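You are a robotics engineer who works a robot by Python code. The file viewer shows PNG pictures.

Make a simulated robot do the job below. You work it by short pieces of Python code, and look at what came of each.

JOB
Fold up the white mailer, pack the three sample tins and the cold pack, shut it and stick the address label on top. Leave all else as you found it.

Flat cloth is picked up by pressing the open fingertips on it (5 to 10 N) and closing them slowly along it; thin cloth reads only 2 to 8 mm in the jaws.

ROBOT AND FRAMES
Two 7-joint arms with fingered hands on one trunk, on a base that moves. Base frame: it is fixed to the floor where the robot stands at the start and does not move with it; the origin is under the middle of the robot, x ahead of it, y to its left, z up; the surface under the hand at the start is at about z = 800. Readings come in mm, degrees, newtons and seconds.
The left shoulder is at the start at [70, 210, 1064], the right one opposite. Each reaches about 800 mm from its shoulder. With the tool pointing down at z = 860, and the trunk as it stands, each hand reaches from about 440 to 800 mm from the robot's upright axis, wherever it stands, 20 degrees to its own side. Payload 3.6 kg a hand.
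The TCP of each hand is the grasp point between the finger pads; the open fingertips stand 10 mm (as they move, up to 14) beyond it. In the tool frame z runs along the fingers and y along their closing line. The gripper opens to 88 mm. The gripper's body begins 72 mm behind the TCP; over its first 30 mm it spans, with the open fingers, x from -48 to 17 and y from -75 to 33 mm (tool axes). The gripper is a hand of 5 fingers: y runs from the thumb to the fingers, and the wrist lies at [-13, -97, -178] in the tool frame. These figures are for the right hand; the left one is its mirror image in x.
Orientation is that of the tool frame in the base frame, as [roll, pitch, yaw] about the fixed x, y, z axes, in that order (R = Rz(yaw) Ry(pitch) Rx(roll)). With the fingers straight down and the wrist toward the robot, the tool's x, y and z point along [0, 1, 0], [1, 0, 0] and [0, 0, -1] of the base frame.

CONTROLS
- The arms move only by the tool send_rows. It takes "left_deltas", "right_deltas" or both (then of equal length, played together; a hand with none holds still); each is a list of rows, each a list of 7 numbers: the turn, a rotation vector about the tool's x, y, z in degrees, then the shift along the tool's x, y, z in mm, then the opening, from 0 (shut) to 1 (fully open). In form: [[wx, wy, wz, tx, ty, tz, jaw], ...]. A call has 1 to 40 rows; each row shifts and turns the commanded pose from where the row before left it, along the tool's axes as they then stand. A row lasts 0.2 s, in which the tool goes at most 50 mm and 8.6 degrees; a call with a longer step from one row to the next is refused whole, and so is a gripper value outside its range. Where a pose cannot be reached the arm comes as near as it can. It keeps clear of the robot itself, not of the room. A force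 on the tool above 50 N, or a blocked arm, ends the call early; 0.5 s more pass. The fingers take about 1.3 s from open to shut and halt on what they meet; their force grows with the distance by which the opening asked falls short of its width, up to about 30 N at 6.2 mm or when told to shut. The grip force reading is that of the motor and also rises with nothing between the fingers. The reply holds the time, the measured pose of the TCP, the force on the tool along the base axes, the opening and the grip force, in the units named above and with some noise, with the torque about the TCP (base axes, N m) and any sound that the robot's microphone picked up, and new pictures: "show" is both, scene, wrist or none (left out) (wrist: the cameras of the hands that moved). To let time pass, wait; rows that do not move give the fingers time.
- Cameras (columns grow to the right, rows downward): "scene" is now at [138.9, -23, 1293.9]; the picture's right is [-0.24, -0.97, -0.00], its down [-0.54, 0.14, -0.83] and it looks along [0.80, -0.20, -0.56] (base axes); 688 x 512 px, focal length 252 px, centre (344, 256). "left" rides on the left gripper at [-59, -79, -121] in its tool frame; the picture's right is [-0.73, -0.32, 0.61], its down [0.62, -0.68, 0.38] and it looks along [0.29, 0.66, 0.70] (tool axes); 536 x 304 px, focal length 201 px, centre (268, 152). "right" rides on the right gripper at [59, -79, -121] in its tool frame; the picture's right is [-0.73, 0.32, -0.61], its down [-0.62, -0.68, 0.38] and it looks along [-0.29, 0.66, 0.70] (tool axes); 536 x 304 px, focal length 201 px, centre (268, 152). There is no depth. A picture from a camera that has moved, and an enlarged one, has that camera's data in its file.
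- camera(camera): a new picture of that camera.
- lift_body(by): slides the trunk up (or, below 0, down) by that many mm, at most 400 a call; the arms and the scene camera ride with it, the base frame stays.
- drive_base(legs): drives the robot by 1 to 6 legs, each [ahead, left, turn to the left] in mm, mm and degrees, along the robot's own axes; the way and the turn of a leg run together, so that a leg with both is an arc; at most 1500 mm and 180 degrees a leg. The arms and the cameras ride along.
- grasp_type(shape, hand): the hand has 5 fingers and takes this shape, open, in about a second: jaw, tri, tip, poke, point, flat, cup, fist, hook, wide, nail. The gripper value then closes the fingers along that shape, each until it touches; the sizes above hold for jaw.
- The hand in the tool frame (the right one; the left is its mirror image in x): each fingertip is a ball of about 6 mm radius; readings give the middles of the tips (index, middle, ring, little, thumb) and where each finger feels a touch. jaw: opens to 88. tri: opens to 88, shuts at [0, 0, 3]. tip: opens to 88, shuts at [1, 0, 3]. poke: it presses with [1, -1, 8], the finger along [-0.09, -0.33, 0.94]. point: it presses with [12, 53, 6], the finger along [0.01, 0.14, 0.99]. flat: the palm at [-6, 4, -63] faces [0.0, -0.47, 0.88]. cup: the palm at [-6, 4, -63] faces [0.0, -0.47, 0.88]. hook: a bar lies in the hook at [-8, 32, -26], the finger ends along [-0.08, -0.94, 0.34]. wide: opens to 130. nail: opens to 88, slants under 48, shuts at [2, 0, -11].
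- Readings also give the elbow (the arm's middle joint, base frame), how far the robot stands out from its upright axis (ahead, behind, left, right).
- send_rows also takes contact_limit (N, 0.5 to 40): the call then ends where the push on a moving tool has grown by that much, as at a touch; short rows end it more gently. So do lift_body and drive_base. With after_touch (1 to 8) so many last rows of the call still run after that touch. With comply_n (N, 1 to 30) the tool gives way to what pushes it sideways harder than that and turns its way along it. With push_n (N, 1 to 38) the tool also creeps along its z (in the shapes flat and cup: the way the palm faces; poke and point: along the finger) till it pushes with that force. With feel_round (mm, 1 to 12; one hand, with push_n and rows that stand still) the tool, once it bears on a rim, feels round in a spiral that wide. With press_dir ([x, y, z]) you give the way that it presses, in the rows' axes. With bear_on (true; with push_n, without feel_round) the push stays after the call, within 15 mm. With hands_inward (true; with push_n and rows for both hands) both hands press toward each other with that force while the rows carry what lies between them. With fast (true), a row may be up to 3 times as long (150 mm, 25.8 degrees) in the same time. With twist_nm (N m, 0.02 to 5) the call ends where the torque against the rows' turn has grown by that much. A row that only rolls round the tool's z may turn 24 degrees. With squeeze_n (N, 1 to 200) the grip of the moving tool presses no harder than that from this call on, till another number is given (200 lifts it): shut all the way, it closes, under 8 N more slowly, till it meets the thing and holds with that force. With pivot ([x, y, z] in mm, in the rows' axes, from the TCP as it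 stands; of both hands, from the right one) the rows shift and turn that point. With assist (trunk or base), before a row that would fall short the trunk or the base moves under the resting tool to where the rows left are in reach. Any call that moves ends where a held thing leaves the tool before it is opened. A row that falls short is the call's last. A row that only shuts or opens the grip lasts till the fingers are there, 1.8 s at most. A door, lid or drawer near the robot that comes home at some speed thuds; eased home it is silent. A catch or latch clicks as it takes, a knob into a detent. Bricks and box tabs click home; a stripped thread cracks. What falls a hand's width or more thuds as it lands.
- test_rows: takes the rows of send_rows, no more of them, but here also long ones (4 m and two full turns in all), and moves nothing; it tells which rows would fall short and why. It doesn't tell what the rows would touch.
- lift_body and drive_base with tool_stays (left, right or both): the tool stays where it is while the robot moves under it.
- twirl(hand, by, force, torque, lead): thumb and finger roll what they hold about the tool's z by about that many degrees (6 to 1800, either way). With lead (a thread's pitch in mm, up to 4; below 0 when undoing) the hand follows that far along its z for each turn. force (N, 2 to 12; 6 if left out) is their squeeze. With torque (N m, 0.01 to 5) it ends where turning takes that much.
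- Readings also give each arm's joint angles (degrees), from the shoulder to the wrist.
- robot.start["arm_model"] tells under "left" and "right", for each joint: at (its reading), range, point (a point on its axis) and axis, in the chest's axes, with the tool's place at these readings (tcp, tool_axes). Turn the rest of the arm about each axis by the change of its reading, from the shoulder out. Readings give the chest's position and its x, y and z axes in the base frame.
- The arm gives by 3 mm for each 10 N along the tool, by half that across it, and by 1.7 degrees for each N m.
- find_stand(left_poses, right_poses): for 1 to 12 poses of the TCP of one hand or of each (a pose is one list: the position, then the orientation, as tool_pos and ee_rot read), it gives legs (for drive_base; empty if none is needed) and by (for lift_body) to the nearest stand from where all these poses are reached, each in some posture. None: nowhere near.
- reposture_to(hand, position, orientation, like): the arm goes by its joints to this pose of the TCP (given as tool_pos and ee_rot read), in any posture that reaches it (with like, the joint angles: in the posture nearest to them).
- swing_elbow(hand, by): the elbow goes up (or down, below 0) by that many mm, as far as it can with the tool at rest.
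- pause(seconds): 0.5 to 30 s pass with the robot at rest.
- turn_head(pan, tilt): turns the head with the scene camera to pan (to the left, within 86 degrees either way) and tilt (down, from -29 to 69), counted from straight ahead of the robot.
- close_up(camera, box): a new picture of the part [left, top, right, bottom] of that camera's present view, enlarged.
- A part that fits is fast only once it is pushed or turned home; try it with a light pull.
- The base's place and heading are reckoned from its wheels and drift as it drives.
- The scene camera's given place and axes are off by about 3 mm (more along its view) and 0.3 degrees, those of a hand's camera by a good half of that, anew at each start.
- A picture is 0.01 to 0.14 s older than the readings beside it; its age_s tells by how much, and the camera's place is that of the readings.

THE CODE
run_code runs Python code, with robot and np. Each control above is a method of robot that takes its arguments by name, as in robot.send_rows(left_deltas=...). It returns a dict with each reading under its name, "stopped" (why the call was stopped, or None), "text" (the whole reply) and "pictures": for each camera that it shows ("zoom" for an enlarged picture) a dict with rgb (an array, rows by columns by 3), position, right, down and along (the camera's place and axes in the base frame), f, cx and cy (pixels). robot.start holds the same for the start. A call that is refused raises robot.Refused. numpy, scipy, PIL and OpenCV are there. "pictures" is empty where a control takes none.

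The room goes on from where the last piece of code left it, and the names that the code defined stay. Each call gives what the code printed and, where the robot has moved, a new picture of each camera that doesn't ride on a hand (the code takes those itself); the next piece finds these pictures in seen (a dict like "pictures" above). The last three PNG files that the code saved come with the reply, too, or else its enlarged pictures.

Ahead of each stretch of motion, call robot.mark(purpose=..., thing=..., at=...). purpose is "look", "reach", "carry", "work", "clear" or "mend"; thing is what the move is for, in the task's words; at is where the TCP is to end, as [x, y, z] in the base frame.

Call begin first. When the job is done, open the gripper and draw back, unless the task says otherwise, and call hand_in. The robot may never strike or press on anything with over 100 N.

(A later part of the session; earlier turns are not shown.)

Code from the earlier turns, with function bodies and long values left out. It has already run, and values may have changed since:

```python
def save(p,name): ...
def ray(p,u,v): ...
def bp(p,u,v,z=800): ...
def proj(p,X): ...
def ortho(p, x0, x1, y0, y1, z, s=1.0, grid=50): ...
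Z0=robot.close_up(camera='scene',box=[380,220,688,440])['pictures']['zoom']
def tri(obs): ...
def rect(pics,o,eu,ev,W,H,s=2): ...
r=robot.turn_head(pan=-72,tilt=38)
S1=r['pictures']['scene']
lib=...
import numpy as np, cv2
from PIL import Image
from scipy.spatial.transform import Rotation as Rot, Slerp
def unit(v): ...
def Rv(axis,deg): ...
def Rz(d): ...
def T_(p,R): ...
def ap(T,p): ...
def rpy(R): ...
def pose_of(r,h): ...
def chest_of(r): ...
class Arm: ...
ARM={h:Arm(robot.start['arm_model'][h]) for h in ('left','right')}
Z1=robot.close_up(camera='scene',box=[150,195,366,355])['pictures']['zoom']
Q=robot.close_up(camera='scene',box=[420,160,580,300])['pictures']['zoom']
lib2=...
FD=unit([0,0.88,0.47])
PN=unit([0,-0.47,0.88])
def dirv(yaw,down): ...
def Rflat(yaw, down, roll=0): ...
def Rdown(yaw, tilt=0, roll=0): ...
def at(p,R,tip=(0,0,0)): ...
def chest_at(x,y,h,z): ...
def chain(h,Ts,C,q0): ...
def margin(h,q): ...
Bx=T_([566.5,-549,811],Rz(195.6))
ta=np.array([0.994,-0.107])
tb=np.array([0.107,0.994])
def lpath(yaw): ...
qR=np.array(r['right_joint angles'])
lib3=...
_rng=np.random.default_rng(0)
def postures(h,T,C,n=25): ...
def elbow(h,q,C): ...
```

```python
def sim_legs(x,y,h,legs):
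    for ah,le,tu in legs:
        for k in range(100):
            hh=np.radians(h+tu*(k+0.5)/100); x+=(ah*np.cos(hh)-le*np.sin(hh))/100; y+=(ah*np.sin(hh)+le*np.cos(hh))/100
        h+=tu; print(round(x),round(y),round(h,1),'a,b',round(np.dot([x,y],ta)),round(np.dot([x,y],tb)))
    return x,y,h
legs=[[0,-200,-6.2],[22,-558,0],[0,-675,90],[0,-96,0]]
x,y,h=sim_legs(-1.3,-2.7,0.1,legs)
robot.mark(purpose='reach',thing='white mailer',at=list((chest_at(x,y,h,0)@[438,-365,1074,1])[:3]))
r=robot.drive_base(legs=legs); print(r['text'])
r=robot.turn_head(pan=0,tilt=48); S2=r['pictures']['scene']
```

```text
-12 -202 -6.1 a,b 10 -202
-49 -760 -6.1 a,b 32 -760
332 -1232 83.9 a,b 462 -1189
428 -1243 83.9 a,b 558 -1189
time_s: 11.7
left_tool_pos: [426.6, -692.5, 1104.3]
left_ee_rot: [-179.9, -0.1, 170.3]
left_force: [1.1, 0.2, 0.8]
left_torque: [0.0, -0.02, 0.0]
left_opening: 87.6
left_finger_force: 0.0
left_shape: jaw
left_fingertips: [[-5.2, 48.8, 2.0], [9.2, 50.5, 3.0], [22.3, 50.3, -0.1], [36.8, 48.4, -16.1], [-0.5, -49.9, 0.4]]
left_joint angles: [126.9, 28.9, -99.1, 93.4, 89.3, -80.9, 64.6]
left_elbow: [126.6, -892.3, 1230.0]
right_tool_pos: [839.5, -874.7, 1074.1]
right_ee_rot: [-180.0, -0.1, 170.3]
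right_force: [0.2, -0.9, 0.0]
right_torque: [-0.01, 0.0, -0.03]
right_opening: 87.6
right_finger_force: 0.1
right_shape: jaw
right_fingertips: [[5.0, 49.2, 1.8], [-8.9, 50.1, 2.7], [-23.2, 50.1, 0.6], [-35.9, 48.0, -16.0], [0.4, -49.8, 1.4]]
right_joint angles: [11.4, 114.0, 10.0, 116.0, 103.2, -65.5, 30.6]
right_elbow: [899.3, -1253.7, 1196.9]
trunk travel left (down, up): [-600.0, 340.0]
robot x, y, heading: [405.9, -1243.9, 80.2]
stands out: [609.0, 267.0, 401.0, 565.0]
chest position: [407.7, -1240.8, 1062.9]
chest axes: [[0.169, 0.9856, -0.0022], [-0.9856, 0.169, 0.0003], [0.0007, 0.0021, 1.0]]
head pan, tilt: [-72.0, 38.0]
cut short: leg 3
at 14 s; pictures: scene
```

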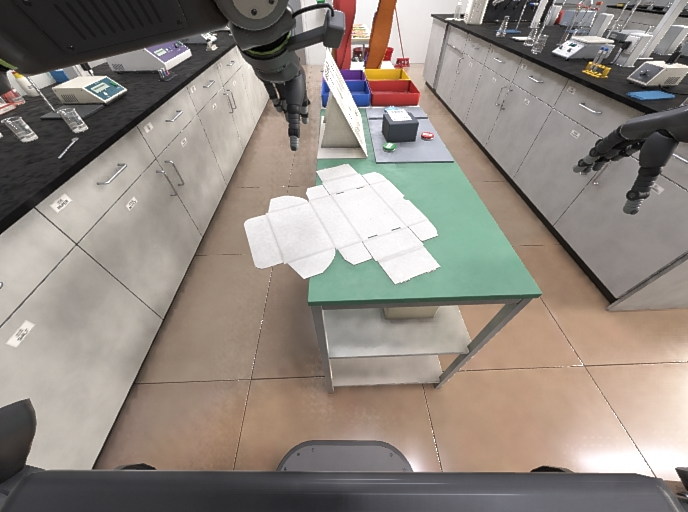

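```python
lib4='''
def ortho2(pics,T,xr,yr,z=0,s=2,grid=50):
    # view of plane z in frame T: up=+X, left=+Y
    if isinstance(pics,dict): pics=[pics]
    xs=np.arange(xr[1],xr[0],-1/s); ys=np.arange(yr[1],yr[0],-1/s)
    X,Y=np.meshgrid(xs,ys,indexing='ij'); W=ap(T,np.stack([X,Y,np.full_like(X,z)],-1))
    out=np.zeros(X.shape+(3,),np.uint8)
    for p in pics:
        uv=proj(p,W).astype(np.float32); h,w=p['rgb'].shape[:2]
        im=cv2.remap(np.asarray(p['rgb']).astype(np.uint8),uv[...,0]-0.5,uv[...,1]-0.5,cv2.INTER_CUBIC)
        m=(uv[...,0]>1)&(uv[...,0]<w-1)&(uv[...,1]>1)&(uv[...,1]<h-1)&((W-p['position'])@p['along']>0); out[m]=im[m]
    if grid:
        for x in np.arange(np.ceil(xr[0]/grid)*grid,xr[1],grid):
            i=int(round((xr[1]-x)*s)); cv2.line(out,(0,i),(12,i),(255,0,0),1); cv2.putText(out,str(int(x)),(14,i+4),0,0.35,(255,0,0),1)
        for y in np.arange(np.ceil(yr[0]/grid)*grid,yr[1],grid):
            j=int(round((yr[1]-y)*s)); cv2.line(out,(j,0),(j,12),(255,0,0),1); cv2.putText(out,str(int(y)),(j-12,24),0,0.35,(255,0,0),1)
    return out
def zoom(cam,u,v,w):
    W,H=(688,512) if cam=='scene' else (536,304); h=w*H/W
    u=min(max(u,w/2),W-w/2); v=min(max(v,h/2),H-h/2)
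    return robot.close_up(camera=cam,box=[int(u-w/2),int(v-h/2),int(u+w/2),int(v+h/2)])['pictures']['zoom']
def snap(cam='scene'): return robot.camera(camera=cam)['pictures'][cam]
def zat(X,w,cam='scene'):
    u,v=proj(snap(cam),X); return zoom(cam,u,v,w)
def sv(im,name):
    if isinstance(im,dict): im=im['rgb']
    Image.fromarray(np.asarray(im).astype(np.uint8)).save(name)
'''
open('lib4.py','w').write(lib4); exec(lib4)
Z2=zoom('scene',345,225,220)
tiles=[Z2]+[zoom('scene',u,v,115) for u,v in [(290,240),(350,195),(390,245),(362,215)]]
sv(ortho2(tiles,Bx,(-180,380),(-310,310),2,1.8),'a.png')
for z in (0,150,300): print(bp(S2,345,440,z),bp(S2,140,466,z),bp(S2,550,468,z))
print(bp(S2,308,301,811),bp(S2,541,294,811))
```

```text
[ 454.5 -989.     0. ] [-344.6 -934.    -0. ] [ 1220.  -1210.6     0. ]
[  451.6 -1003.6   150. ] [-253.3 -955.1  150. ] [ 1127.  -1199.1   150. ]
[  448.7 -1018.2   300. ] [-162.1 -976.2  300. ] [ 1033.9 -1187.6   300. ]
[ 403.  -818.8  811. ] [ 901.6 -887.6  811. ]
at 14 s; pictures: a.png
```

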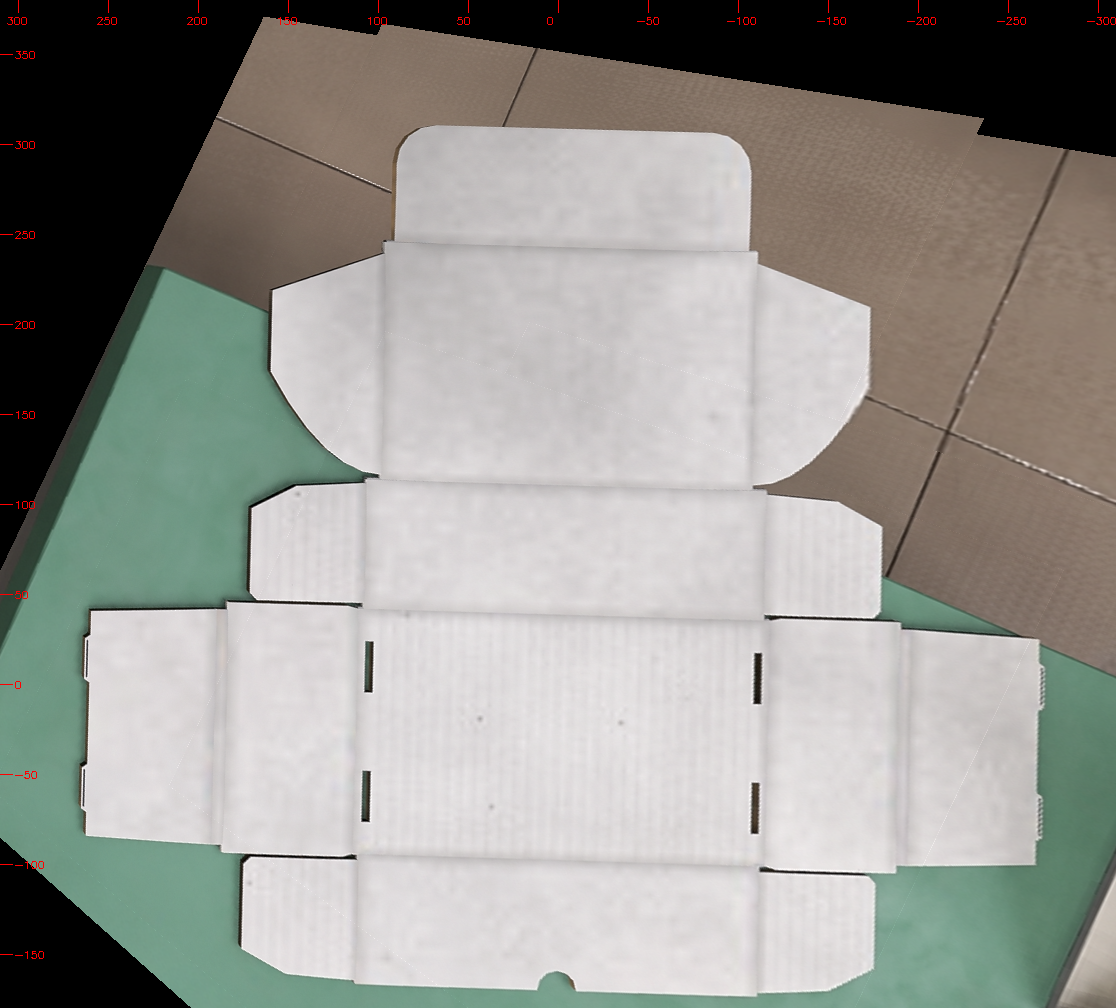

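```python
lib5='''
from scipy.interpolate import PchipInterpolator, CubicSpline
ST={'r':None}
def keep(r): ST['r']=r; return r
def cur(h): return pose_of(ST['r'],h)
def curjaw(h): return ST.get('jaw_'+h,1.0)
def dense(Ts,jaws,smooth=True,n=400):
    P=np.array([T[:3,3] for T in Ts]); Rs=Rot.from_matrix([T[:3,:3] for T in Ts])
    d=np.array([max(np.linalg.norm(P[i+1]-P[i]),np.degrees((Rs[i].inv()*Rs[i+1]).magnitude())*3,1e-2) for i in range(len(Ts)-1)])
    s=np.r_[0,np.cumsum(d)]; u=np.linspace(0,s[-1],n)
    Q=Rs.as_quat()
    for i in range(1,len(Q)):
        if Q[i]@Q[i-1]<0: Q[i]=-Q[i]
    if smooth and len(Ts)>2: p=PchipInterpolator(s,P)(u); R=Rot.from_quat(PchipInterpolator(s,Q)(u))
    else: p=np.c_[[np.interp(u,s,P[:,k]) for k in range(3)]].T; R=Slerp(s,Rs)(u)
    return p,R,np.interp(u,s,jaws)
def plan(h,Ts,jaw=None,v=40,w=7.5,N=None,T0=None,smooth=True,ease=True):
    Ts=[cur(h) if T0 is None else T0]+list(Ts); j0=curjaw(h)
    if jaw is None: jaws=[j0]*len(Ts)
    elif np.isscalar(jaw): jaws=[j0]+[jaw]*(len(Ts)-1)
    else: jaws=[j0]+list(jaw)
    p,R,j=dense(Ts,jaws,smooth)
    c=np.maximum(np.maximum(np.linalg.norm(np.diff(p,axis=0),axis=1)/v,np.degrees((R[:-1].inv()*R[1:]).magnitude())/w),np.abs(np.diff(j))/0.2+1e-9)
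    c=np.r_[0,np.cumsum(c)]
    n=max(1,int(np.ceil(c[-1]+(1.0 if ease and c[-1]>2 else 0))))
    if N: n=max(n,N)
    wt=np.ones(n)
    if ease and n>3: wt[0]=wt[-1]=0.5
    t=np.r_[0,np.cumsum(wt)]/wt.sum()*c[-1]
    k=np.interp(t,c,np.arange(len(c)))
    pp=np.c_[[np.interp(k,np.arange(len(c)),p[:,i]) for i in range(3)]].T; RR=Slerp(np.arange(len(c)),R)(np.clip(k,0,len(c)-1)); jj=np.interp(k,np.arange(len(c)),j)
    return [T_(a,b) for a,b in zip(pp,RR.as_matrix())],jj
def to_rows(pl):
    Ts,jj=pl; rows=[]
    for A,B,j in zip(Ts[:-1],Ts[1:],jj[1:]):
        D=np.linalg.inv(A)@B
        rows.append([float(x) for x in np.r_[np.degrees(Rot.from_matrix(D[:3,:3]).as_rotvec()),D[:3,3],np.clip(j,0,1)]])
    return rows
def brief(r,hs=('left','right')):
    s='t %.1f stopped: %s'%(r['time_s'],r['stopped'])
    for h in hs:
        s+='\\n %s pos %s rot %s F %s M %s open %s grip %s q %s'%(h,r[h+'_tool_pos'],r[h+'_ee_rot'],r[h+'_force'],r[h+'_torque'],r[h+'_opening'],r[h+'_finger_force'],r[h+'_joint angles'])
    known=('time_s','_tool_pos','_ee_rot','_force:','_torque','_opening','_finger_force','_shape','_fingertips','_joint angles','_elbow','trunk travel','robot x, y','stands out','chest ','head pan')
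    for l in r['text'].split('\\n'):
        if l.strip() and not any(k in l[:28] for k in known): s+='\\n   '+l
    print(s)
def test(**pl):
    t=robot.test_rows(**{h+'_deltas':to_rows(p) for h,p in pl.items()}); print(t['text']); return t
def go(left=None,right=None,quiet=False,**kw):
    pl={h:p for h,p in (('left',left),('right',right)) if p is not None}
    rows={h:(to_rows(p) if isinstance(p,tuple) else p) for h,p in pl.items()}
    n=max(len(x) for x in rows.values())
    for h in rows: rows[h]=rows[h]+[[0]*6+[rows[h][-1][6]]]*(n-len(rows[h]))
    for i in range(0,n,40):
        r=keep(robot.send_rows(**{h+'_deltas':x[i:i+40] for h,x in rows.items()},**kw))
        for h in rows: ST['jaw_'+h]=rows[h][min(i+39,n-1)][6]
        if r['stopped']: break
    if not quiet: brief(r,tuple(pl))
    return r
def still(h,n=3,jaw=None): return [[0]*6+[curjaw(h) if jaw is None else jaw]]*n
def shape(h,s):
    r=keep(robot.grasp_type(shape=s,hand=h)); ST['jaw_'+h]=1.0; print(s,r[h+'_fingertips'],r[h+'_opening']); return r
def mark(p,thing,T): robot.mark(purpose=p,thing=thing,at=[float(x) for x in (T[:3,3] if np.ndim(T)==2 else T)])
def tips(h,F=None):
    P=ap(cur(h),np.array(ST['r'][h+'_fingertips']))
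    return P if F is None else ap(np.linalg.inv(F),P)
def inv(T): return np.linalg.inv(T)
def sh(T,d): return T_(T[:3,3]+np.asarray(d,float),T[:3,:3])
'''
open('lib5.py','w').write(lib5); exec(lib5); keep(r)
B1=Bx@T_([-29.6,-2.2,0],Rz(-1.7)); print(B1[:3,3],rpy(B1[:3,:3]))
C=chest_of(r); print('robot in B',ap(inv(B1),C[:3,3]),rpy((inv(B1)@C)[:3,:3]))
print('L in B',ap(inv(B1),cur('left')[:3,3]),'R in B',ap(inv(B1),cur('right')[:3,3]))
for yaw in (-55,-45,-35):
  for Y in (20,50):
    T=B1@at([-22,Y,14],Rdown(yaw)); P=postures('right',T,C,10); print(yaw,Y,len(P),P[0] if P else None)
Th=B1@at([-22,45,45],Rdown(-45))
test(right=plan('right',[Th],0.5))
TIPL=[6,88,-17]
Lpre=B1@at([300,90,-45],Rflat(-140,-15),TIPL); Lvia=B1@at([380,170,80],Rflat(-130,15),TIPL); Lin=B1@at([240,25,-35],Rflat(-140,-15),TIPL)
test(left=plan('left',[Lvia,B1@at([375,170,-30],Rflat(-138,-10),TIPL),Lin]))
```

```text
[ 594.4 -538.9  811. ] [   0.     0.  -166.1]
robot in B [348.4 637.  253.1] [   0.1    0.1 -113.6]
L in B [199.  108.1 292.4] R in B [-157.2  383.8  262. ]
-55 20 0 None
-55 50 7 [  93.9   15.  -121.7   39.5  -32.6   48.1  125.6]
-45 20 0 None
-45 50 7 [ 84.9   9.6 -94.   21.7 -53.8  65.1 114.1]
-35 20 0 None
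-35 50 0 None
right hand would fall short: row 10, 11, 12 (row 10: joint 1, 2 at its end (1 is at the shoulder); short by 37.0 mm and 6.0 degrees; another posture of the arm reaches the last pose; with assist the robot looks for a place from which the rows are in reach)
right fingertips at the last pose, as now bent (base frame): [[581.0, -558.0, 855.0], [588.0, -546.0, 854.0], [595.0, -534.0, 857.0], [603.0, -524.0, 872.0], [669.0, -605.0, 856.0]]
left hand would fall short: row 7, 8, 9, 10, 11, 12, 13, 14 (row 7: joint 4 at its end (1 is at the shoulder); short by 34.0 mm and 2.0 degrees; another posture of the arm reaches the last pose; with assist the robot looks for a place from which the rows are in reach)
left fingertips at the last pose, as now bent (base frame): [[366.0, -642.0, 737.0], [356.0, -632.0, 737.0], [343.0, -626.0, 739.0], [325.0, -628.0, 749.0], [319.0, -698.0, 670.0]]
at 14 s; pictures: scene
```

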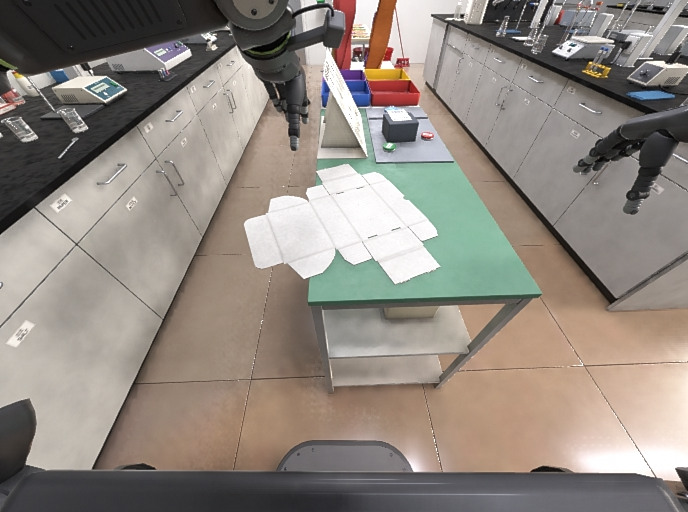

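```python
qL=np.array(r['left_joint angles'])
def lp(yaw):
    Ts=[B1@at([375,50,90],Rflat(yaw+10,20),TIPL),B1@at([375,50,-25],Rflat(yaw,-10),TIPL),B1@at([245,10,-30],Rflat(yaw,-15),TIPL)]
    for ang,rr,dn in [(15,165,-15),(40,120,-5),(65,75,10),(90,58,20),(120,58,28)]:
        a=np.radians(ang); Ts.append(B1@at([69+rr*np.cos(a),10,rr*np.sin(a)],Rflat(yaw,dn),TIPL))
    return Ts
for fw,le in [(50,0),(70,0),(70,-60),(40,-60)]:
    C2=C@T_([fw,le,0],Rz(3)); s=''
    for yaw in (-145,-160):
        Ts=plan('left',lp(yaw),v=50,w=8)[0]
        o=chain('left',Ts,C2,qL); s+=' L%d e%.0f m%.0f'%(yaw,max(x[1]+x[2] for x in o),min(margin('left',x[0]) for x in o[3:]))
        if (fw,le)==(70,0): print(np.array([x[0] for x in o[::4]]))
    for yaw in (-45,-35):
        P=postures('right',B1@at([-22,35,14],Rdown(yaw)),C2,6); s+=' R%d %s'%(yaw,P[0] if P else None)
    print(fw,le,s)
```

```text
50 0  L-145 e0 m5 L-160 e0 m13 R-45 [ 78.4  29.4 -78.8  57.9 103.7 -60.9 -44.8] R-35 [ 80.3  25.6 -81.4  49.1 112.  -66.5 -60. ]
[[ 143.    27.2 -112.3  105.6  100.9  -70.7   71.3]
 [ 134.8   64.  -109.5  134.1   85.8  -71.1   59.7]
 [  81.4   95.7  -93.3  141.9   57.   -40.3   34. ]
 [  44.3   81.2  -97.4  113.5 -100.2  -30.3  161.7]
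 [  33.9   60.1  -70.1  111.8  -57.1  -19.1  115.1]
 [  75.9   42.8  -91.   114.6   30.   -45.5   59.7]]
[[ 143.    27.2 -112.3  105.6  100.9  -70.7   71.3]
 [ 130.4   67.1 -105.1  130.5   89.8  -69.    45.6]
 [  84.6   95.9  -92.6  131.8   89.2  -38.3   -5.8]
 [ 111.3   97.8 -145.   119.   162.   -18.4 -102.8]
 [   6.3   37.9  -17.7  100.2  103.2  -31.9  -66.8]
 [  42.9   35.5  -45.2  106.5   55.8  -53.4    0.6]]
70 0  L-145 e4 m2 L-160 e103 m2 R-45 [  92.2   33.  -106.6   66.7  124.4  -47.5  -46.1] R-35 [ 79.4  30.6 -81.2  59.4 109.9 -64.3 -54.6]
70 -60  L-145 e41 m2 L-160 e100 m2 R-45 [ 78.9  26.4 -81.4  64.7  99.2 -57.  -34. ] R-35 [ 83.3  23.6 -89.4  57.3 -66.1  58.9 129.2]
40 -60  L-145 e33 m2 L-160 e0 m7 R-45 [ 79.3  19.7 -79.2  50.4 101.8 -59.9 -42.6] R-35 [ 80.4  15.1 -79.3  39.7 108.8 -66.4 -58.8]
at 14 s; pictures: none, as the robot has not moved
```

```python
mark('reach','white mailer',sh(cur('right'),[8,49,0]))
r=keep(robot.drive_base(legs=[[50,0,3]])); brief(r); print(r['robot x, y, heading'])
def find_slots(F,pic=None,z=2,sl=[(36,108),(-36,108),(36,-108),(-36,-108)],show=None):
    pic=pic or zat(F[:3,3],150)
    im=ortho2(pic,F,(-110,110),(-160,160),z,3,0); g=im.astype(float).mean(2); obs=[];mod=[]
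    for X,Y in sl:
        i,j=int((110-X)*3),int((160-Y)*3); sub=g[i-75:i+75,j-45:j+45]
        m=(sub<0.55*np.median(sub)).astype(np.uint8); n,lab,st,ce=cv2.connectedComponentsWithStats(m)
        c=[k for k in range(1,n) if 60<st[k,3]<105 and st[k,2]<32]
        if c: k=c[0]; obs.append([110-(i-75+ce[k][1])/3,160-(j-45+ce[k][0])/3]); mod.append([X,Y])
    if show: sv(ortho2(pic,F,(-110,110),(-160,160),z,3),show)
    obs=np.array(obs);mod=np.array(mod,float); a=obs-obs.mean(0); b=mod-mod.mean(0)
    th=np.degrees(np.arctan2((b[:,0]*a[:,1]-b[:,1]*a[:,0]).sum(),(a*b).sum()))
    t=obs.mean(0)-Rz(th)[:2,:2]@mod.mean(0); print('slots',obs.tolist().__len__(),t,round(th,2),'scale',round(np.linalg.norm(a)/np.linalg.norm(b),4))
    return F@T_([t[0],t[1],0],Rz(th))
B1=find_slots(B1,show='a.png'); C=chest_of(r)
Th=B1@at([-22,35,55],Rdown(-42))
P=postures('right',Th,C,10); print(np.array(P))
```

```text
t 15.2 stopped: None
 left pos [406.4, -644.6, 1104.7] rot [180.0, -0.1, 173.3] F [0.2, 0.6, 0.6] M [0.03, 0.0, 0.02] open 87.6 grip 0.1 q [126.9, 28.9, -99.0, 93.5, 89.3, -81.0, 64.6]
 right pos [827.9, -804.5, 1074.4] rot [-179.9, -0.1, 173.3] F [0.9, -0.1, -0.7] M [0.01, -0.02, 0.01] open 87.8 grip 0.1 q [11.5, 114.0, 9.9, 116.0, 103.2, -65.5, 30.6]
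[416.1, -1192.1, 83.2]
slots 4 [-0.2  0. ] -0.11 scale 1.0002
[[ 83.8  29.5 -81.4  57.  108.7 -64.8 -47.1]
 [ 82.   29.2 -77.3  56.9 105.3 -66.5 -46.6]
 [ 80.4  28.8 -73.8  57.  -77.5  68.  133.8]
 [ 78.3  28.2 -69.2  56.9  98.7 -70.  -45.8]
 [ 77.9  28.  -68.1  57.  -82.1  70.4 134.3]]
at 15 s; pictures: scene, a.png
```

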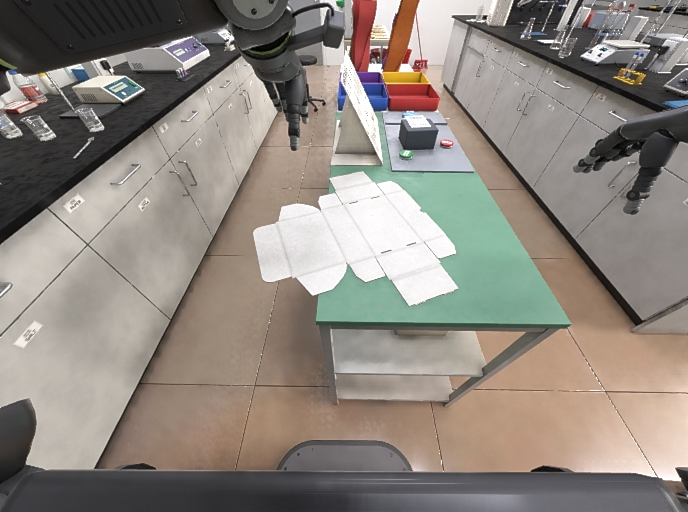

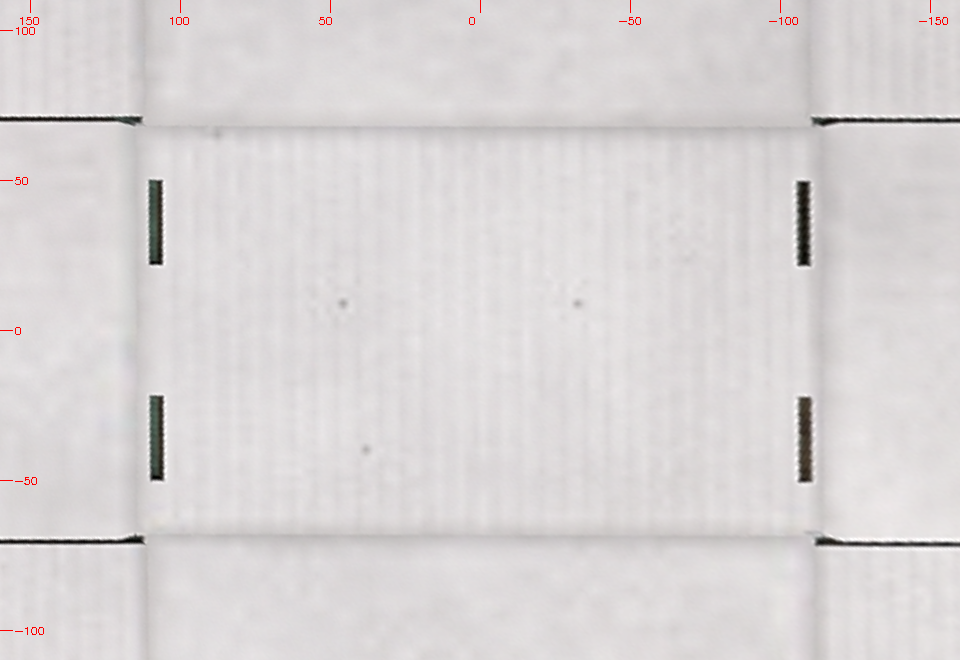

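```python
def repost(h,T,like=None):
    kw={} if like is None else {'like':[float(x) for x in like]}
    r=keep(robot.reposture_to(hand=h,position=[float(x) for x in T[:3,3]],orientation=[float(x) for x in rpy(T[:3,:3])],**kw)); brief(r,(h,)); return r
Th=B1@at([-22,35,75],Rdown(-42)); Tp=B1@at([-22,35,30],Rdown(-42))
mark('reach','white mailer',B1@at([-22,35,14],Rdown(-42)))
r=repost('right',Th,[88,30,-90,57,115,-60,-47])
r=go(right=plan('right',[Tp],0.5,v=20))
print(tips('right',B1))
r=go(right=plan('right',[B1@at([-22,35,2],Rdown(-42))],v=4,ease=False),contact_limit=3)
print(tips('right',B1), r['right_fingertips'])
```

```text
t 18.5 stopped: None
 right pos [624.9, -566.9, 886.2] rot [179.9, 0.0, -118.0] F [-0.4, -0.5, -0.6] M [0.0, 0.0, 0.01] open 87.8 grip 0.0 q [87.4, 30.7, -84.2, 59.1, 111.3, -65.0, -45.8]
t 19.8 stopped: None
 right pos [623.5, -567.9, 839.9] rot [179.9, -0.2, -118.5] F [-0.3, -1.2, -0.7] M [0.02, 0.01, 0.01] open 42.9 grip 0.1 q [82.4, 30.4, -83.8, 58.6, 109.6, -61.3, -47.5]
   right joints allow a turn about the tool's z of: [140.0, -20.0]
[[  3.4  19.1  25.6]
 [ -7.    9.   26.3]
 [-14.7  -2.3  29.1]
 [-22.  -11.1  38.8]
 [-39.5  51.6  27.2]]
t 21.7 stopped: None
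 right pos [623.8, -568.6, 813.8] rot [-179.6, -0.1, -118.0] F [0.0, -0.2, 0.3] M [0.01, -0.02, -0.02] open 43.8 grip 0.0 q [79.9, 29.6, -83.6, 57.0, 108.9, -60.1, -49.7]
   right joints allow a turn about the tool's z of: [150.0, -20.0]
[[  2.4  21.5  -0.4]
 [ -6.9   9.9  -0. ]
 [-14.5  -1.5   2.8]
 [-21.7 -10.4  12.5]
 [-42.1  54.2   1.2]] [[5.1, 27.2, 3.0], [-9.8, 28.0, 2.6], [-23.3, 29.9, -0.2], [-34.7, 30.4, -10.0], [-0.2, -27.8, 1.8]]
at 22 s; pictures: scene
```

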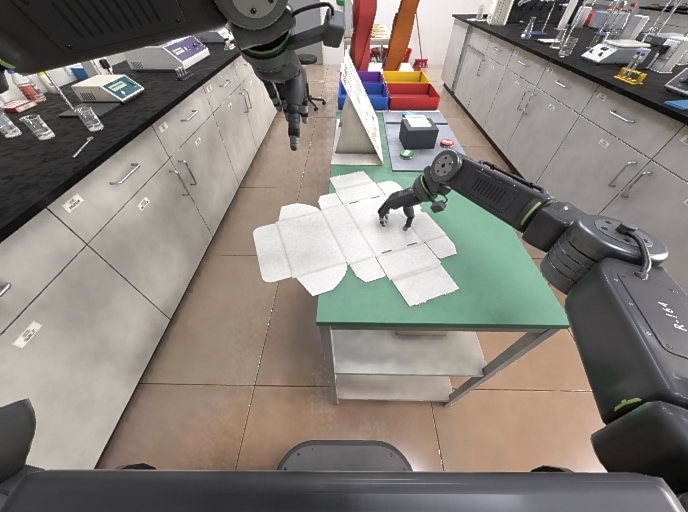

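```python
r=go(right=[[0,0,0,0,0,3,0.5]]*5,contact_limit=3)
print(tips('right'))
if r['stopped']:
    r=go(right=still('right',4),push_n=12,bear_on=True); print(tips('right'),r['right_fingertips'])
sv(zat(cur('right')[:3,3]+[0,0,30],115),'a.png')
```

```text
t 22.8 stopped: stopped in row 3 (right hand): the force on the tool changed by as much as was asked; the commanded pose now lies on the row's line, as far along as the tool got
 right pos [624.3, -569.7, 812.2] rot [-179.7, -0.2, -118.2] F [-0.3, -0.6, -0.1] M [0.0, 0.03, 0.02] open 43.9 grip 0.0 q [79.6, 29.6, -83.3, 57.1, 108.7, -60.0, -49.7]
   right joints allow a turn about the tool's z of: [150.0, -20.0]
   stopped in row 3 (right hand): the force on the tool changed by as much as was asked; the commanded pose now lies on the row's line, as far along as the tool got
[[ 597.9 -561.4  809.1]
 [ 604.3 -547.8  809.4]
 [ 609.  -535.   812.2]
 [ 613.9 -524.7  821.9]
 [ 648.9 -582.7  810.5]]
t 23.9 stopped: None
 right pos [624.1, -569.4, 811.9] rot [179.9, 0.2, -118.0] F [-1.2, -0.9, 12.9] M [0.11, 0.3, 0.05] open 44.0 grip 0.1 q [79.1, 29.3, -82.8, 56.3, 108.8, -60.0, -50.5]
   left_mean force: [0.17, -0.09, 0.1]
   right_mean force: [-0.48, 0.1, 9.94]
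   right_still pressing with: 12
   right_touch: [[7.9, 29.1, 10.6], [-7.0, 26.8, 9.7], -, -, [4.4, -32.0, 9.7]]
   right joints allow a turn about the tool's z of: [150.0, -20.0]
[[ 597.7 -561.1  808.9]
 [ 604.  -547.6  809.4]
 [ 608.6 -534.8  812.2]
 [ 613.5 -524.5  822.1]
 [ 649.3 -583.1  809.1]] [[5.1, 27.2, 3.0], [-9.8, 28.0, 2.6], [-23.3, 29.9, -0.2], [-34.7, 30.4, -10.0], [0.3, -28.7, 2.7]]
at 24 s; pictures: scene, a.png
```

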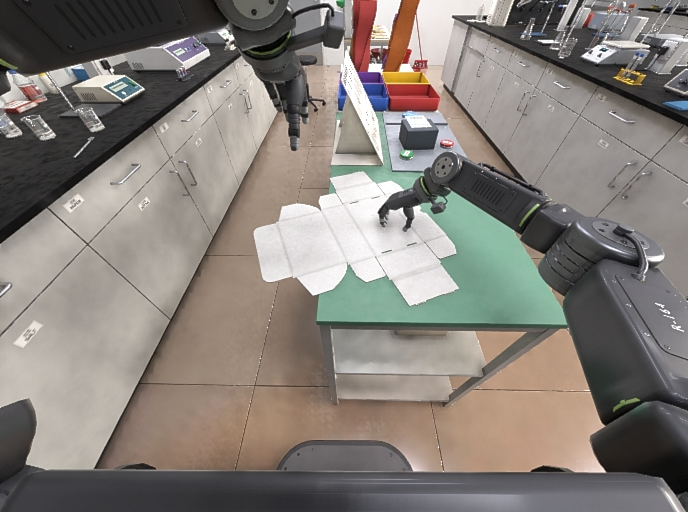

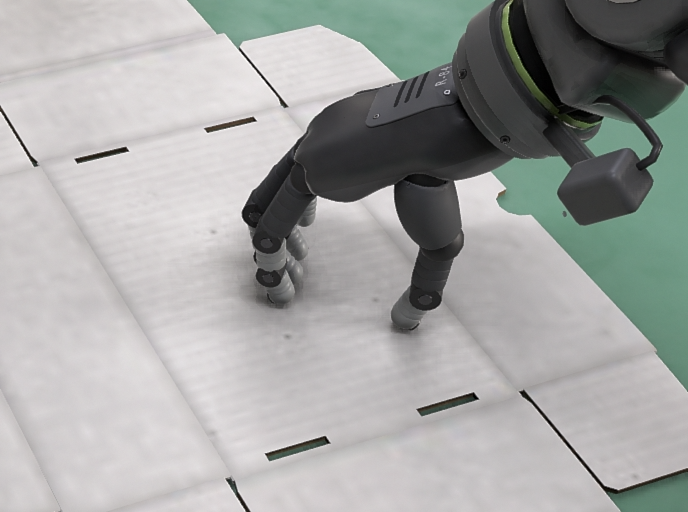

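```python
SL=[(36.8,110.5),(-36.8,110.5),(36.8,-110.5),(-36.8,-110.5)]
p=snap(); c0=bp(p,*proj(p,B1[:3,3]+[0,0,2]),802)
B1=T_([c0[0],c0[1],800],B1[:3,:3])
B1=find_slots(B1,sl=SL); print(B1[:3,3])
Zc=zat(cur('right')[:3,3]+[0,0,30],115)
def dots(pic,P,col=(255,0,0),im=None,rad=3):
    im=np.ascontiguousarray(np.asarray(pic['rgb']).astype(np.uint8)) if im is None else im
    for u,v in np.atleast_2d(proj(pic,P)): cv2.circle(im,(int(round(u-0.5)),int(round(v-0.5))),rad,col,1)
    return im
sv(dots(Zc,tips('right')),'a.png')
print(tips('right',B1))
sv(ortho2([zat(ap(B1,[150,0,0]),200)],B1,(-100,380),(-300,300),2,1.8),'b.png')
LA=[B1@at([385,50,110],Rflat(-150,20),TIPL),B1@at([385,50,-25],Rflat(-160,-10),TIPL),B1@at([255,10,-32],Rflat(-160,-15),TIPL)]
test(left=plan('left',LA))
```

```text
slots 4 [-0.  -0.2] 0.04 scale 1.001
[ 598.6 -526.2  800. ]
[[  9.2  33.7   8.9]
 [ -0.1  22.1   9.4]
 [ -7.7  10.8  12.2]
 [-14.9   2.   22.1]
 [-35.6  67.4   9.1]]
left hand would fall short: row 13 (row 13: joint 5 at its end (1 is at the shoulder); short by 35.0 mm and 7.0 degrees; another posture of the arm reaches the last pose; with assist the robot looks for a place from which the rows are in reach)
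left fingertips at the last pose, as now bent (base frame): [[346.0, -615.0, 728.0], [339.0, -603.0, 728.0], [330.0, -592.0, 730.0], [312.0, -589.0, 740.0], [282.0, -652.0, 661.0]]
at 24 s; pictures: scene, a.png, b.png
```

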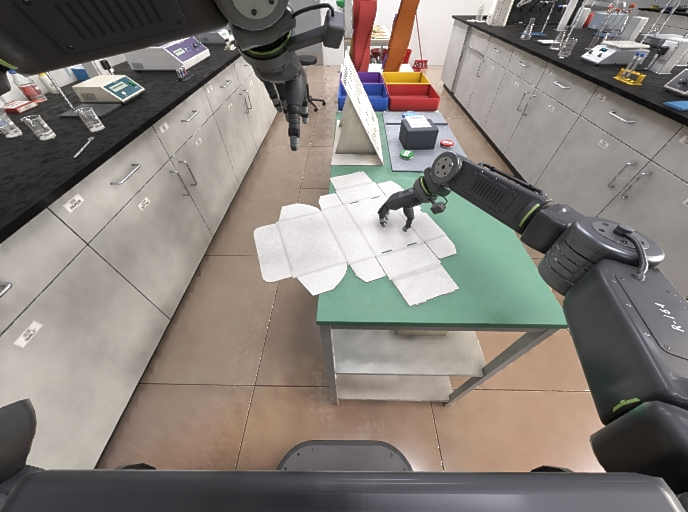

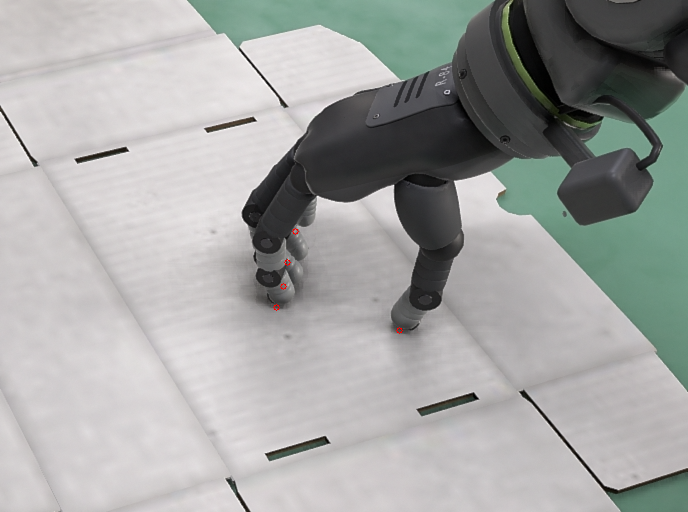

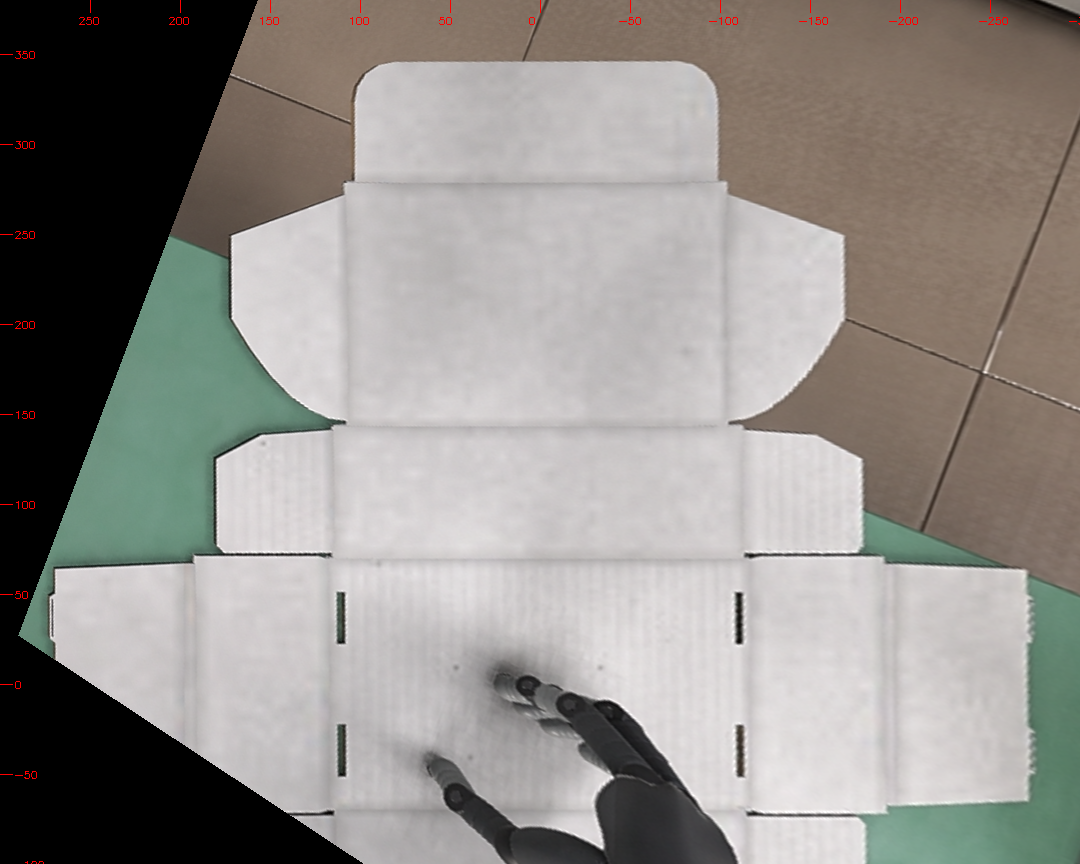

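```python
B1c=B1@T_([5,9,0],np.eye(3))
def backarc(lst,yaw=-158,F=None):
    F=B1c if F is None else F; Ts=[]
    for ang,rr,dn in lst:
        a=np.radians(ang); Ts.append(F@at([70+rr*np.cos(a)+7*np.sin(a),25,2+rr*np.sin(a)-7*np.cos(a)],Rflat(yaw,dn),TIPL))
    return Ts
LA=[B1c@at([390,60,75],Rflat(-158,5),TIPL),B1c@at([385,60,-28],Rflat(-158,-12),TIPL),B1c@at([255,25,-32],Rflat(-158,-15),TIPL)]
LB=backarc([(0,180,-15),(15,165,-15),(30,145,-10),(45,120,-3),(60,90,6),(75,68,14),(90,58,20),(110,58,26)])
C=chest_of(ST['r'])
for q in postures('left',LA[0],C,25):
    Ts=plan('left',LA[1:]+LB,T0=LA[0],v=35)[0]; o=chain('left',Ts,C,q); Q=np.array([x[0] for x in o])
    print(q,elbow('left',q,C),'err %.0f mar %.0f travel %.0f'%(max(x[1] for x in o),min(margin('left',x) for x in Q),np.abs(np.diff(Q,axis=0)).sum()), Q[:,5].max().round())
```

```text
[-17.1  53.8  18.8 120.  -86.2  55.  139.9] [  -40.8 -1093.9   889.9] err 20 mar 2 travel 582 79.0
[-38.2  77.4  22.5 120.  114.9 -29.8 -49.5] [  -88.2 -1077.2  1003.3] err 0 mar 22 travel 592 -37.0
[-27.9  69.4  18.  120.  105.7 -38.1 -44. ] [  -77.7 -1087.    963.2] err 0 mar 22 travel 580 -37.0
[-25.8  67.   17.6 120.  103.4 -40.7 -43. ] [  -73.4 -1089.1   951.3] err 0 mar 22 travel 577 -37.0
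[-22.9  63.1  17.6 120.  100.3 -44.8 -41.7] [  -65.5 -1091.7   932.9] err 0 mar 22 travel 577 -37.0
[-40.3  78.4  23.8 120.  -63.6  28.8 129.4] [  -89.1 -1075.7  1008.6] err 0 mar 24 travel 949 41.0
[  88.1   94.3 -110.9  120.   134.3  -20.6  -64.4] [  -92.3 -1059.3  1053.6] err 96 mar 2 travel 1023 -10.0
[ 16.   96.1 -43.  120.  -26.4  16.6  98.9] [  -90.  -1046.2  1082.3] err 0 mar 24 travel 588 31.0
[ 69.2  94.  -92.9 120.1 137.9 -19.6 -67.4] [  -92.1 -1056.5  1060.1] err 96 mar 2 travel 1041 -10.0
[ 37.6  94.6 -62.9 120.1 -35.   18.  106.4] [  -91.3 -1051.7  1071. ] err 0 mar 24 travel 536 32.0
[  95.    94.6 -117.4  120.1  132.9  -21.   -63.2] [  -92.4 -1060.4  1050.9] err 96 mar 2 travel 1020 -10.0
[-10.1 103.  -22.2 120.1   7.1  15.2  68.7] [  -82.  -1027.3  1116.7] err 0 mar 24 travel 683 29.0
[ 55.4  94.1 -79.8 120.1 -39.3  18.9 110.1] [  -91.9 -1054.6  1064.6] err 0 mar 24 travel 541 33.0
[-12.2 104.2 -21.  120.1  12.7  15.4  63.6] [  -80.2 -1023.9  1122.1] err 0 mar 24 travel 706 29.0
[-23.3 114.9 -17.6 120.1  49.4  21.8  31.6] [ -58.5 -993.2 1164.5] err 123 mar 2 travel 547 54.0
[-21.7 112.9 -17.7 120.1  44.3  20.1  35.8] [ -63.3 -999.2 1157.1] err 123 mar 2 travel 552 54.0
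[-15.9  51.8  19.2 120.   92.5 -57.3 -39.9] [  -34.6 -1093.5   881.3] err 0 mar 22 travel 567 -39.0
[ 54.8  94.1 -79.2 120.  140.8 -18.9 -69.9] [  -91.8 -1054.5  1064.8] err 96 mar 2 travel 1053 -10.0
[ -23.8  115.5  -17.5  120.  -129.   -22.3 -149.7] [ -56.8 -991.1 1166.8] err 133 mar 2 travel 731 22.0
[-14.6  49.4  19.7 120.   91.1 -59.8 -39.8] [  -27.1 -1092.8   871.5] err 0 mar 22 travel 565 -40.0
[-14.6  49.3  19.8 120.   91.1 -59.9 -39.8] [  -26.7 -1092.7   871.1] err 0 mar 22 travel 565 -40.0
[-14.3  48.8  19.9 120.   90.8 -60.5 -39.8] [  -24.9 -1092.5   868.9] err 0 mar 22 travel 565 -40.0
[-14.   48.4  20.  120.   90.5 -61.  -39.8] [  -23.5 -1092.3   867.1] err 0 mar 22 travel 565 -40.0
at 24 s; pictures: none, as the robot has not moved
```

```python
def sweep(h,q1,F,tip=(0,0,0),n=7):
    q0=np.array(ST['r'][h+'_joint angles']); C=chest_of(ST['r'])
    for t in np.linspace(0,1,n):
        q=q0+(np.array(q1)-q0)*t; T=inv(F)@C@ARM[h].fk(q); print(ap(T,tip),ap(T,[0,-97,-178]),ap(inv(F),elbow(h,q,C)))
qg,_,_=ARM['left'].ik(inv(C)@LA[0],[-15,52,19,120,92,-57,-40]); print(qg)
sweep('left',qg,B1c,TIPL)
```

```text
[-18.3  56.   18.4 120.   95.2 -52.6 -40.3]
[186.7 -23.6 322.6] [246.4 151.6 483.6] [541.4 197.8 430.4]
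[126.3  31.1 237.6] [263.1 127.2 417.1] [549.4 157.  329.3]
[118.8  63.1 200.2] [309.5  99.6 350.1] [574.5 156.9 227.3]
[156.4  61.3 174.7] [378.   82.  277.9] [614.1 193.4 142.7]
[227.1  47.2 140.9] [458.7  87.2 211. ] [662.8 255.   90.1]
[312.3  44.4 103.4] [538.8 115.1 165.6] [713.3 325.5  76.5]
[390.  60.  75.] [604.1 153.  150.5] [757.9 387.8  99.7]
at 24 s; pictures: none, as the robot has not moved
```

```python
mark('reach','white mailer',LA[2])
r=shape('left','flat')
r=repost('left',LA[0],qg)
TIPL=np.array(r['left_fingertips'][1]); print(TIPL)
LA=[B1c@at([385,60,-28],Rflat(-158,-12),TIPL),B1c@at([255,25,-32],Rflat(-158,-15),TIPL)]
LB=backarc([(0,180,-15),(15,165,-15),(30,145,-10),(45,120,-3),(60,90,6),(75,68,14),(90,58,20),(110,58,26)])
test(left=plan('left',LA+LB,v=30))
sv(zat(ap(cur('left'),[0,0,-60]),170),'a.png')
```

```text
flat [[-9.7, 78.8, -18.3], [9.0, 85.2, -11.2], [26.8, 77.2, -16.6], [44.4, 60.8, -27.0], [-40.1, 43.9, -36.4]] 80.8
t 29.8 stopped: None
 left pos [174.5, -735.5, 823.9] rot [156.8, 0.1, 125.9] F [0.4, 0.1, -0.2] M [-0.02, 0.01, 0.01] open 80.8 grip 0.1 q [-18.1, 55.2, 18.8, 120.5, 94.5, -53.4, -39.7]
   right_still pressing with: 12
   right_touch: [[9.0, 30.2, 10.3], [-6.7, 26.5, 10.4], -, -, [3.5, -31.8, 10.0]]
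[  8.5  88.6 -16. ]
every row is in reach
left fingertips at the last pose, as now bent (base frame): [[552.0, -595.0, 864.0], [547.0, -574.0, 859.0], [529.0, -566.0, 859.0], [504.0, -560.0, 871.0], [538.0, -634.0, 881.0]]
at 30 s; pictures: scene, a.png
```

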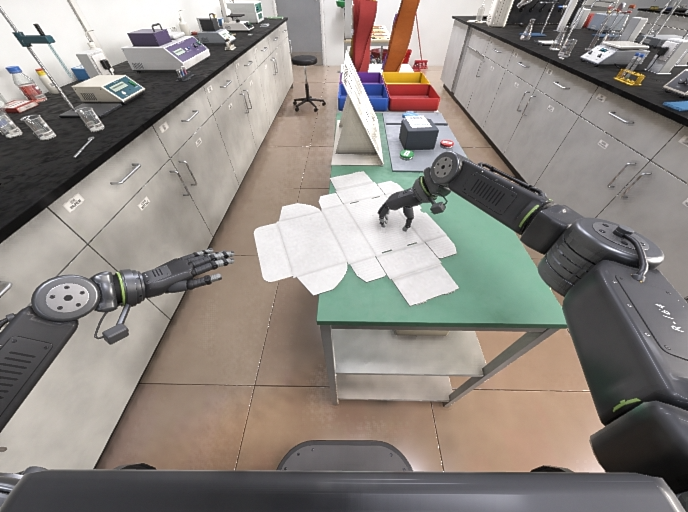

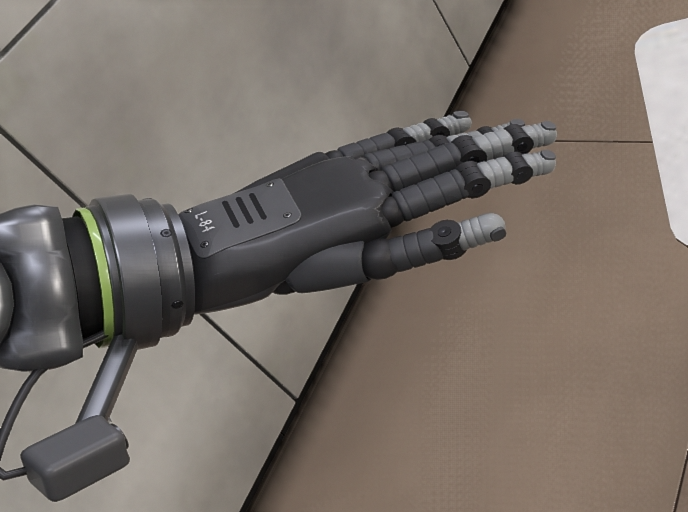

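```python
print(ST['r']['left_fingertips'])
r=go(left=plan('left',LA,v=35),quiet=True)
mark('work','white mailer',LB[-1])
r=go(left=plan('left',LB[:4],v=20)); print(tips('left',B1c))
sv(zat(ap(B1,[130,0,70]),230),'a.png')
sv(snap('left'),'b.png'); sv(snap('right'),'c.png')
```

```text
[[-9.5, 81.5, -21.7], [8.5, 88.6, -16.0], [27.3, 79.3, -15.7], [46.2, 62.2, -29.8], [-33.7, 47.3, -39.9]]
t 35.2 stopped: None
 left pos [399.1, -647.0, 821.1] rot [149.0, 0.1, 125.8] F [-3.5, -0.4, -1.4] M [-0.01, -0.13, 0.13] open 80.8 grip 0.1 q [18.7, 24.0, -17.7, 111.0, 54.8, -54.4, -21.3]
   left_touch: [-, [6.1, 96.4, -17.4], -, -, -]
   right_still pressing with: 12
   right_touch: [[8.2, 31.0, 10.2], [-6.9, 26.5, 9.6], -, -, [3.9, -32.4, 10.3]]
   left joints allow a turn about the tool's z of: [190.0, -60.0]
[[160.5  48.2  80. ]
 [158.   25.5  81.4]
 [172.9  13.   74.7]
 [199.5   3.8  79.7]
 [186.5  84.3  79.7]]
at 35 s; pictures: scene, a.png, b.png, c.png
```

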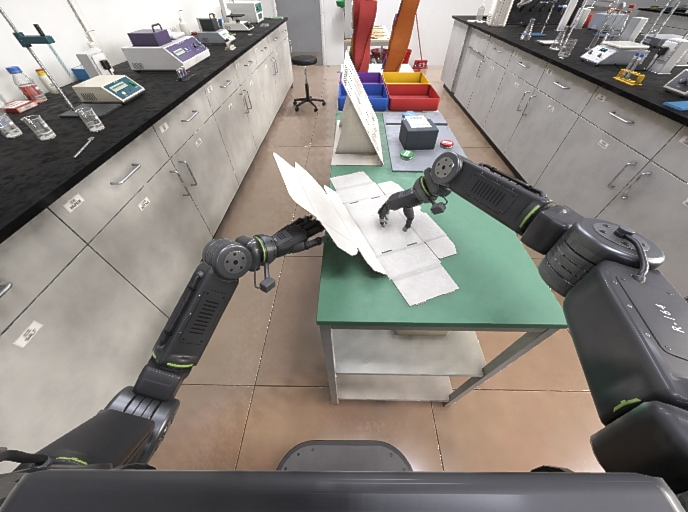

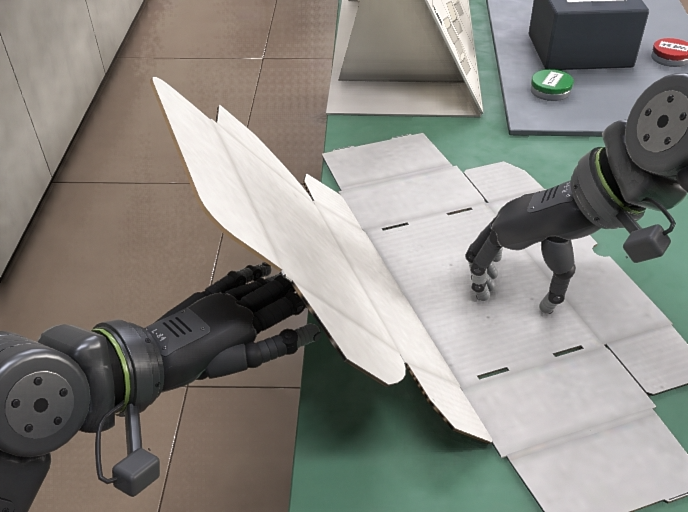

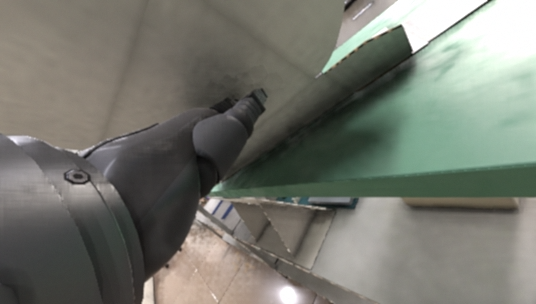

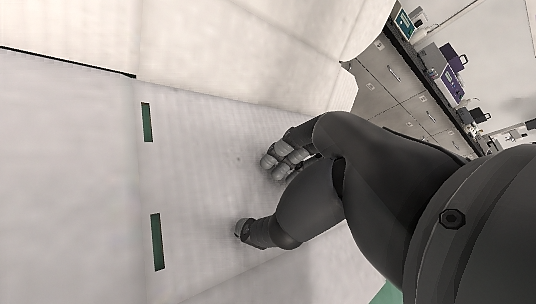

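```python
lib6='''
def boxmodel(back=0,lid=0,tuck=0,front=0,ear=(0,0,0,0),dust=(0,0),side=(0,0),top=(0,0),inner=(0,0)):
    # ears: back-left, back-right, front-left, front-right; pairs: left(+Y), right(-Y)
    P={}; I=np.eye(3); z=1.5
    def poly(T,pts): return ap(T,np.c_[np.array(pts,float),np.zeros(len(pts))])
    P['base']=poly(T_([0,0,z],I),[(70,117),(70,-117),(-70,-117),(-70,117)])
    Tb=T_([70,0,z],Rv([0,1,0],-back)); Tf=T_([-70,0,z],Rz(180)@Rv([0,1,0],-front))
    P['back']=poly(Tb,[(0,115),(73.5,115),(73.5,-115),(0,-115)]); P['front']=poly(Tf,[(0,114),(72,114),(72,-114),(0,-114)])
    E=[(3,0),(71.5,0),(69,41),(56,65),(6,65),(3,61)]
    for n,T,s,a in (('ebl',Tb,1,ear[0]),('ebr',Tb,-1,ear[1]),('efl',Tf,-1,ear[2]),('efr',Tf,1,ear[3])):
        P[n]=poly(T@T_([0,114*s,0],Rv([1,0,0],a*s)),[(x,y*s) for x,y in E])
    Tl=Tb@T_([73.5,0,0],Rv([0,1,0],-lid)); P['lid']=poly(Tl,[(0,106),(137,106),(137,-106),(0,-106)])
    P['tuck']=poly(Tl@T_([137,0,0],Rv([0,1,0],-tuck)),[(0,101),(47,101),(61,95),(67,81),(67,-81),(61,-95),(47,-101),(0,-101)])
    D=[(3,0),(7,15),(17,32),(36,49),(60,64),(107,64),(130,0)]
    for k,s in enumerate((1,-1)):
        n='lr'[k]
        P['d'+n]=poly(Tl@T_([0,106.5*s,0],Rv([1,0,0],dust[k]*s)),[(x,y*s) for x,y in D])
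        Ts=T_([0,117.5*s,z],Rz(90*s)@Rv([0,1,0],-side[k])); P['s'+n]=poly(Ts,[(0,71.5),(74.5,71.5),(74.5,-71.5),(0,-71.5)])
        Ti=Ts@T_([74.5,0,0],Rv([0,1,0],-top[k]))@T_([6.5,0,0],Rv([0,1,0],-inner[k]))
        P['i'+n]=poly(Ti,[(0,66.5),(71.5,64.5),(71.5,-64.5),(0,-66.5)])
    return P
def overlay(pic,F,P,keys=None,col=(255,0,0),im=None):
    im=np.ascontiguousarray(np.asarray(pic['rgb']).astype(np.uint8)) if im is None else im
    for k,p in P.items():
        if keys and k not in keys: continue
        W=ap(F,p)
        if ((W-pic['position'])@pic['along']).min()<15: continue
        cv2.polylines(im,[np.round((proj(pic,W)-0.5)*16).astype(np.int32)],True,col,1,cv2.LINE_AA,4)
    return im
'''
open('lib6.py','w').write(lib6); exec(lib6)
r=go(left=plan('left',LB[4:],v=15)); print(tips('left',B1c))
Za=zat(ap(B1,[60,0,110]),260); sv(overlay(Za,B1,boxmodel(back=110)),'a.png'); sv(snap('right'),'c.png')
```

```text
t 37.3 stopped: None
 left pos [480.1, -632.1, 841.8] rot [177.1, -0.3, 125.9] F [-0.2, 0.3, 4.1] M [0.29, -0.37, 0.04] open 80.8 grip 0.0 q [51.0, 16.6, -43.9, 94.1, 47.0, -78.7, 3.1]
   left_touch: [-, [6.0, 99.9, -23.7], -, -, -]
   right_still pressing with: 12
   right_touch: [[9.7, 29.6, 9.8], [-7.6, 27.2, 9.8], -, -, [2.9, -32.5, 9.9]]
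   left joints allow a turn about the tool's z of: [70.0, -120.0]
[[58.8 45.4 66.6]
 [52.  22.7 70.2]
 [73.8 11.1 61.4]
 [95.8  0.3 75.9]
 [80.7 80.  83.9]]
at 37 s; pictures: scene, a.png, c.png
```

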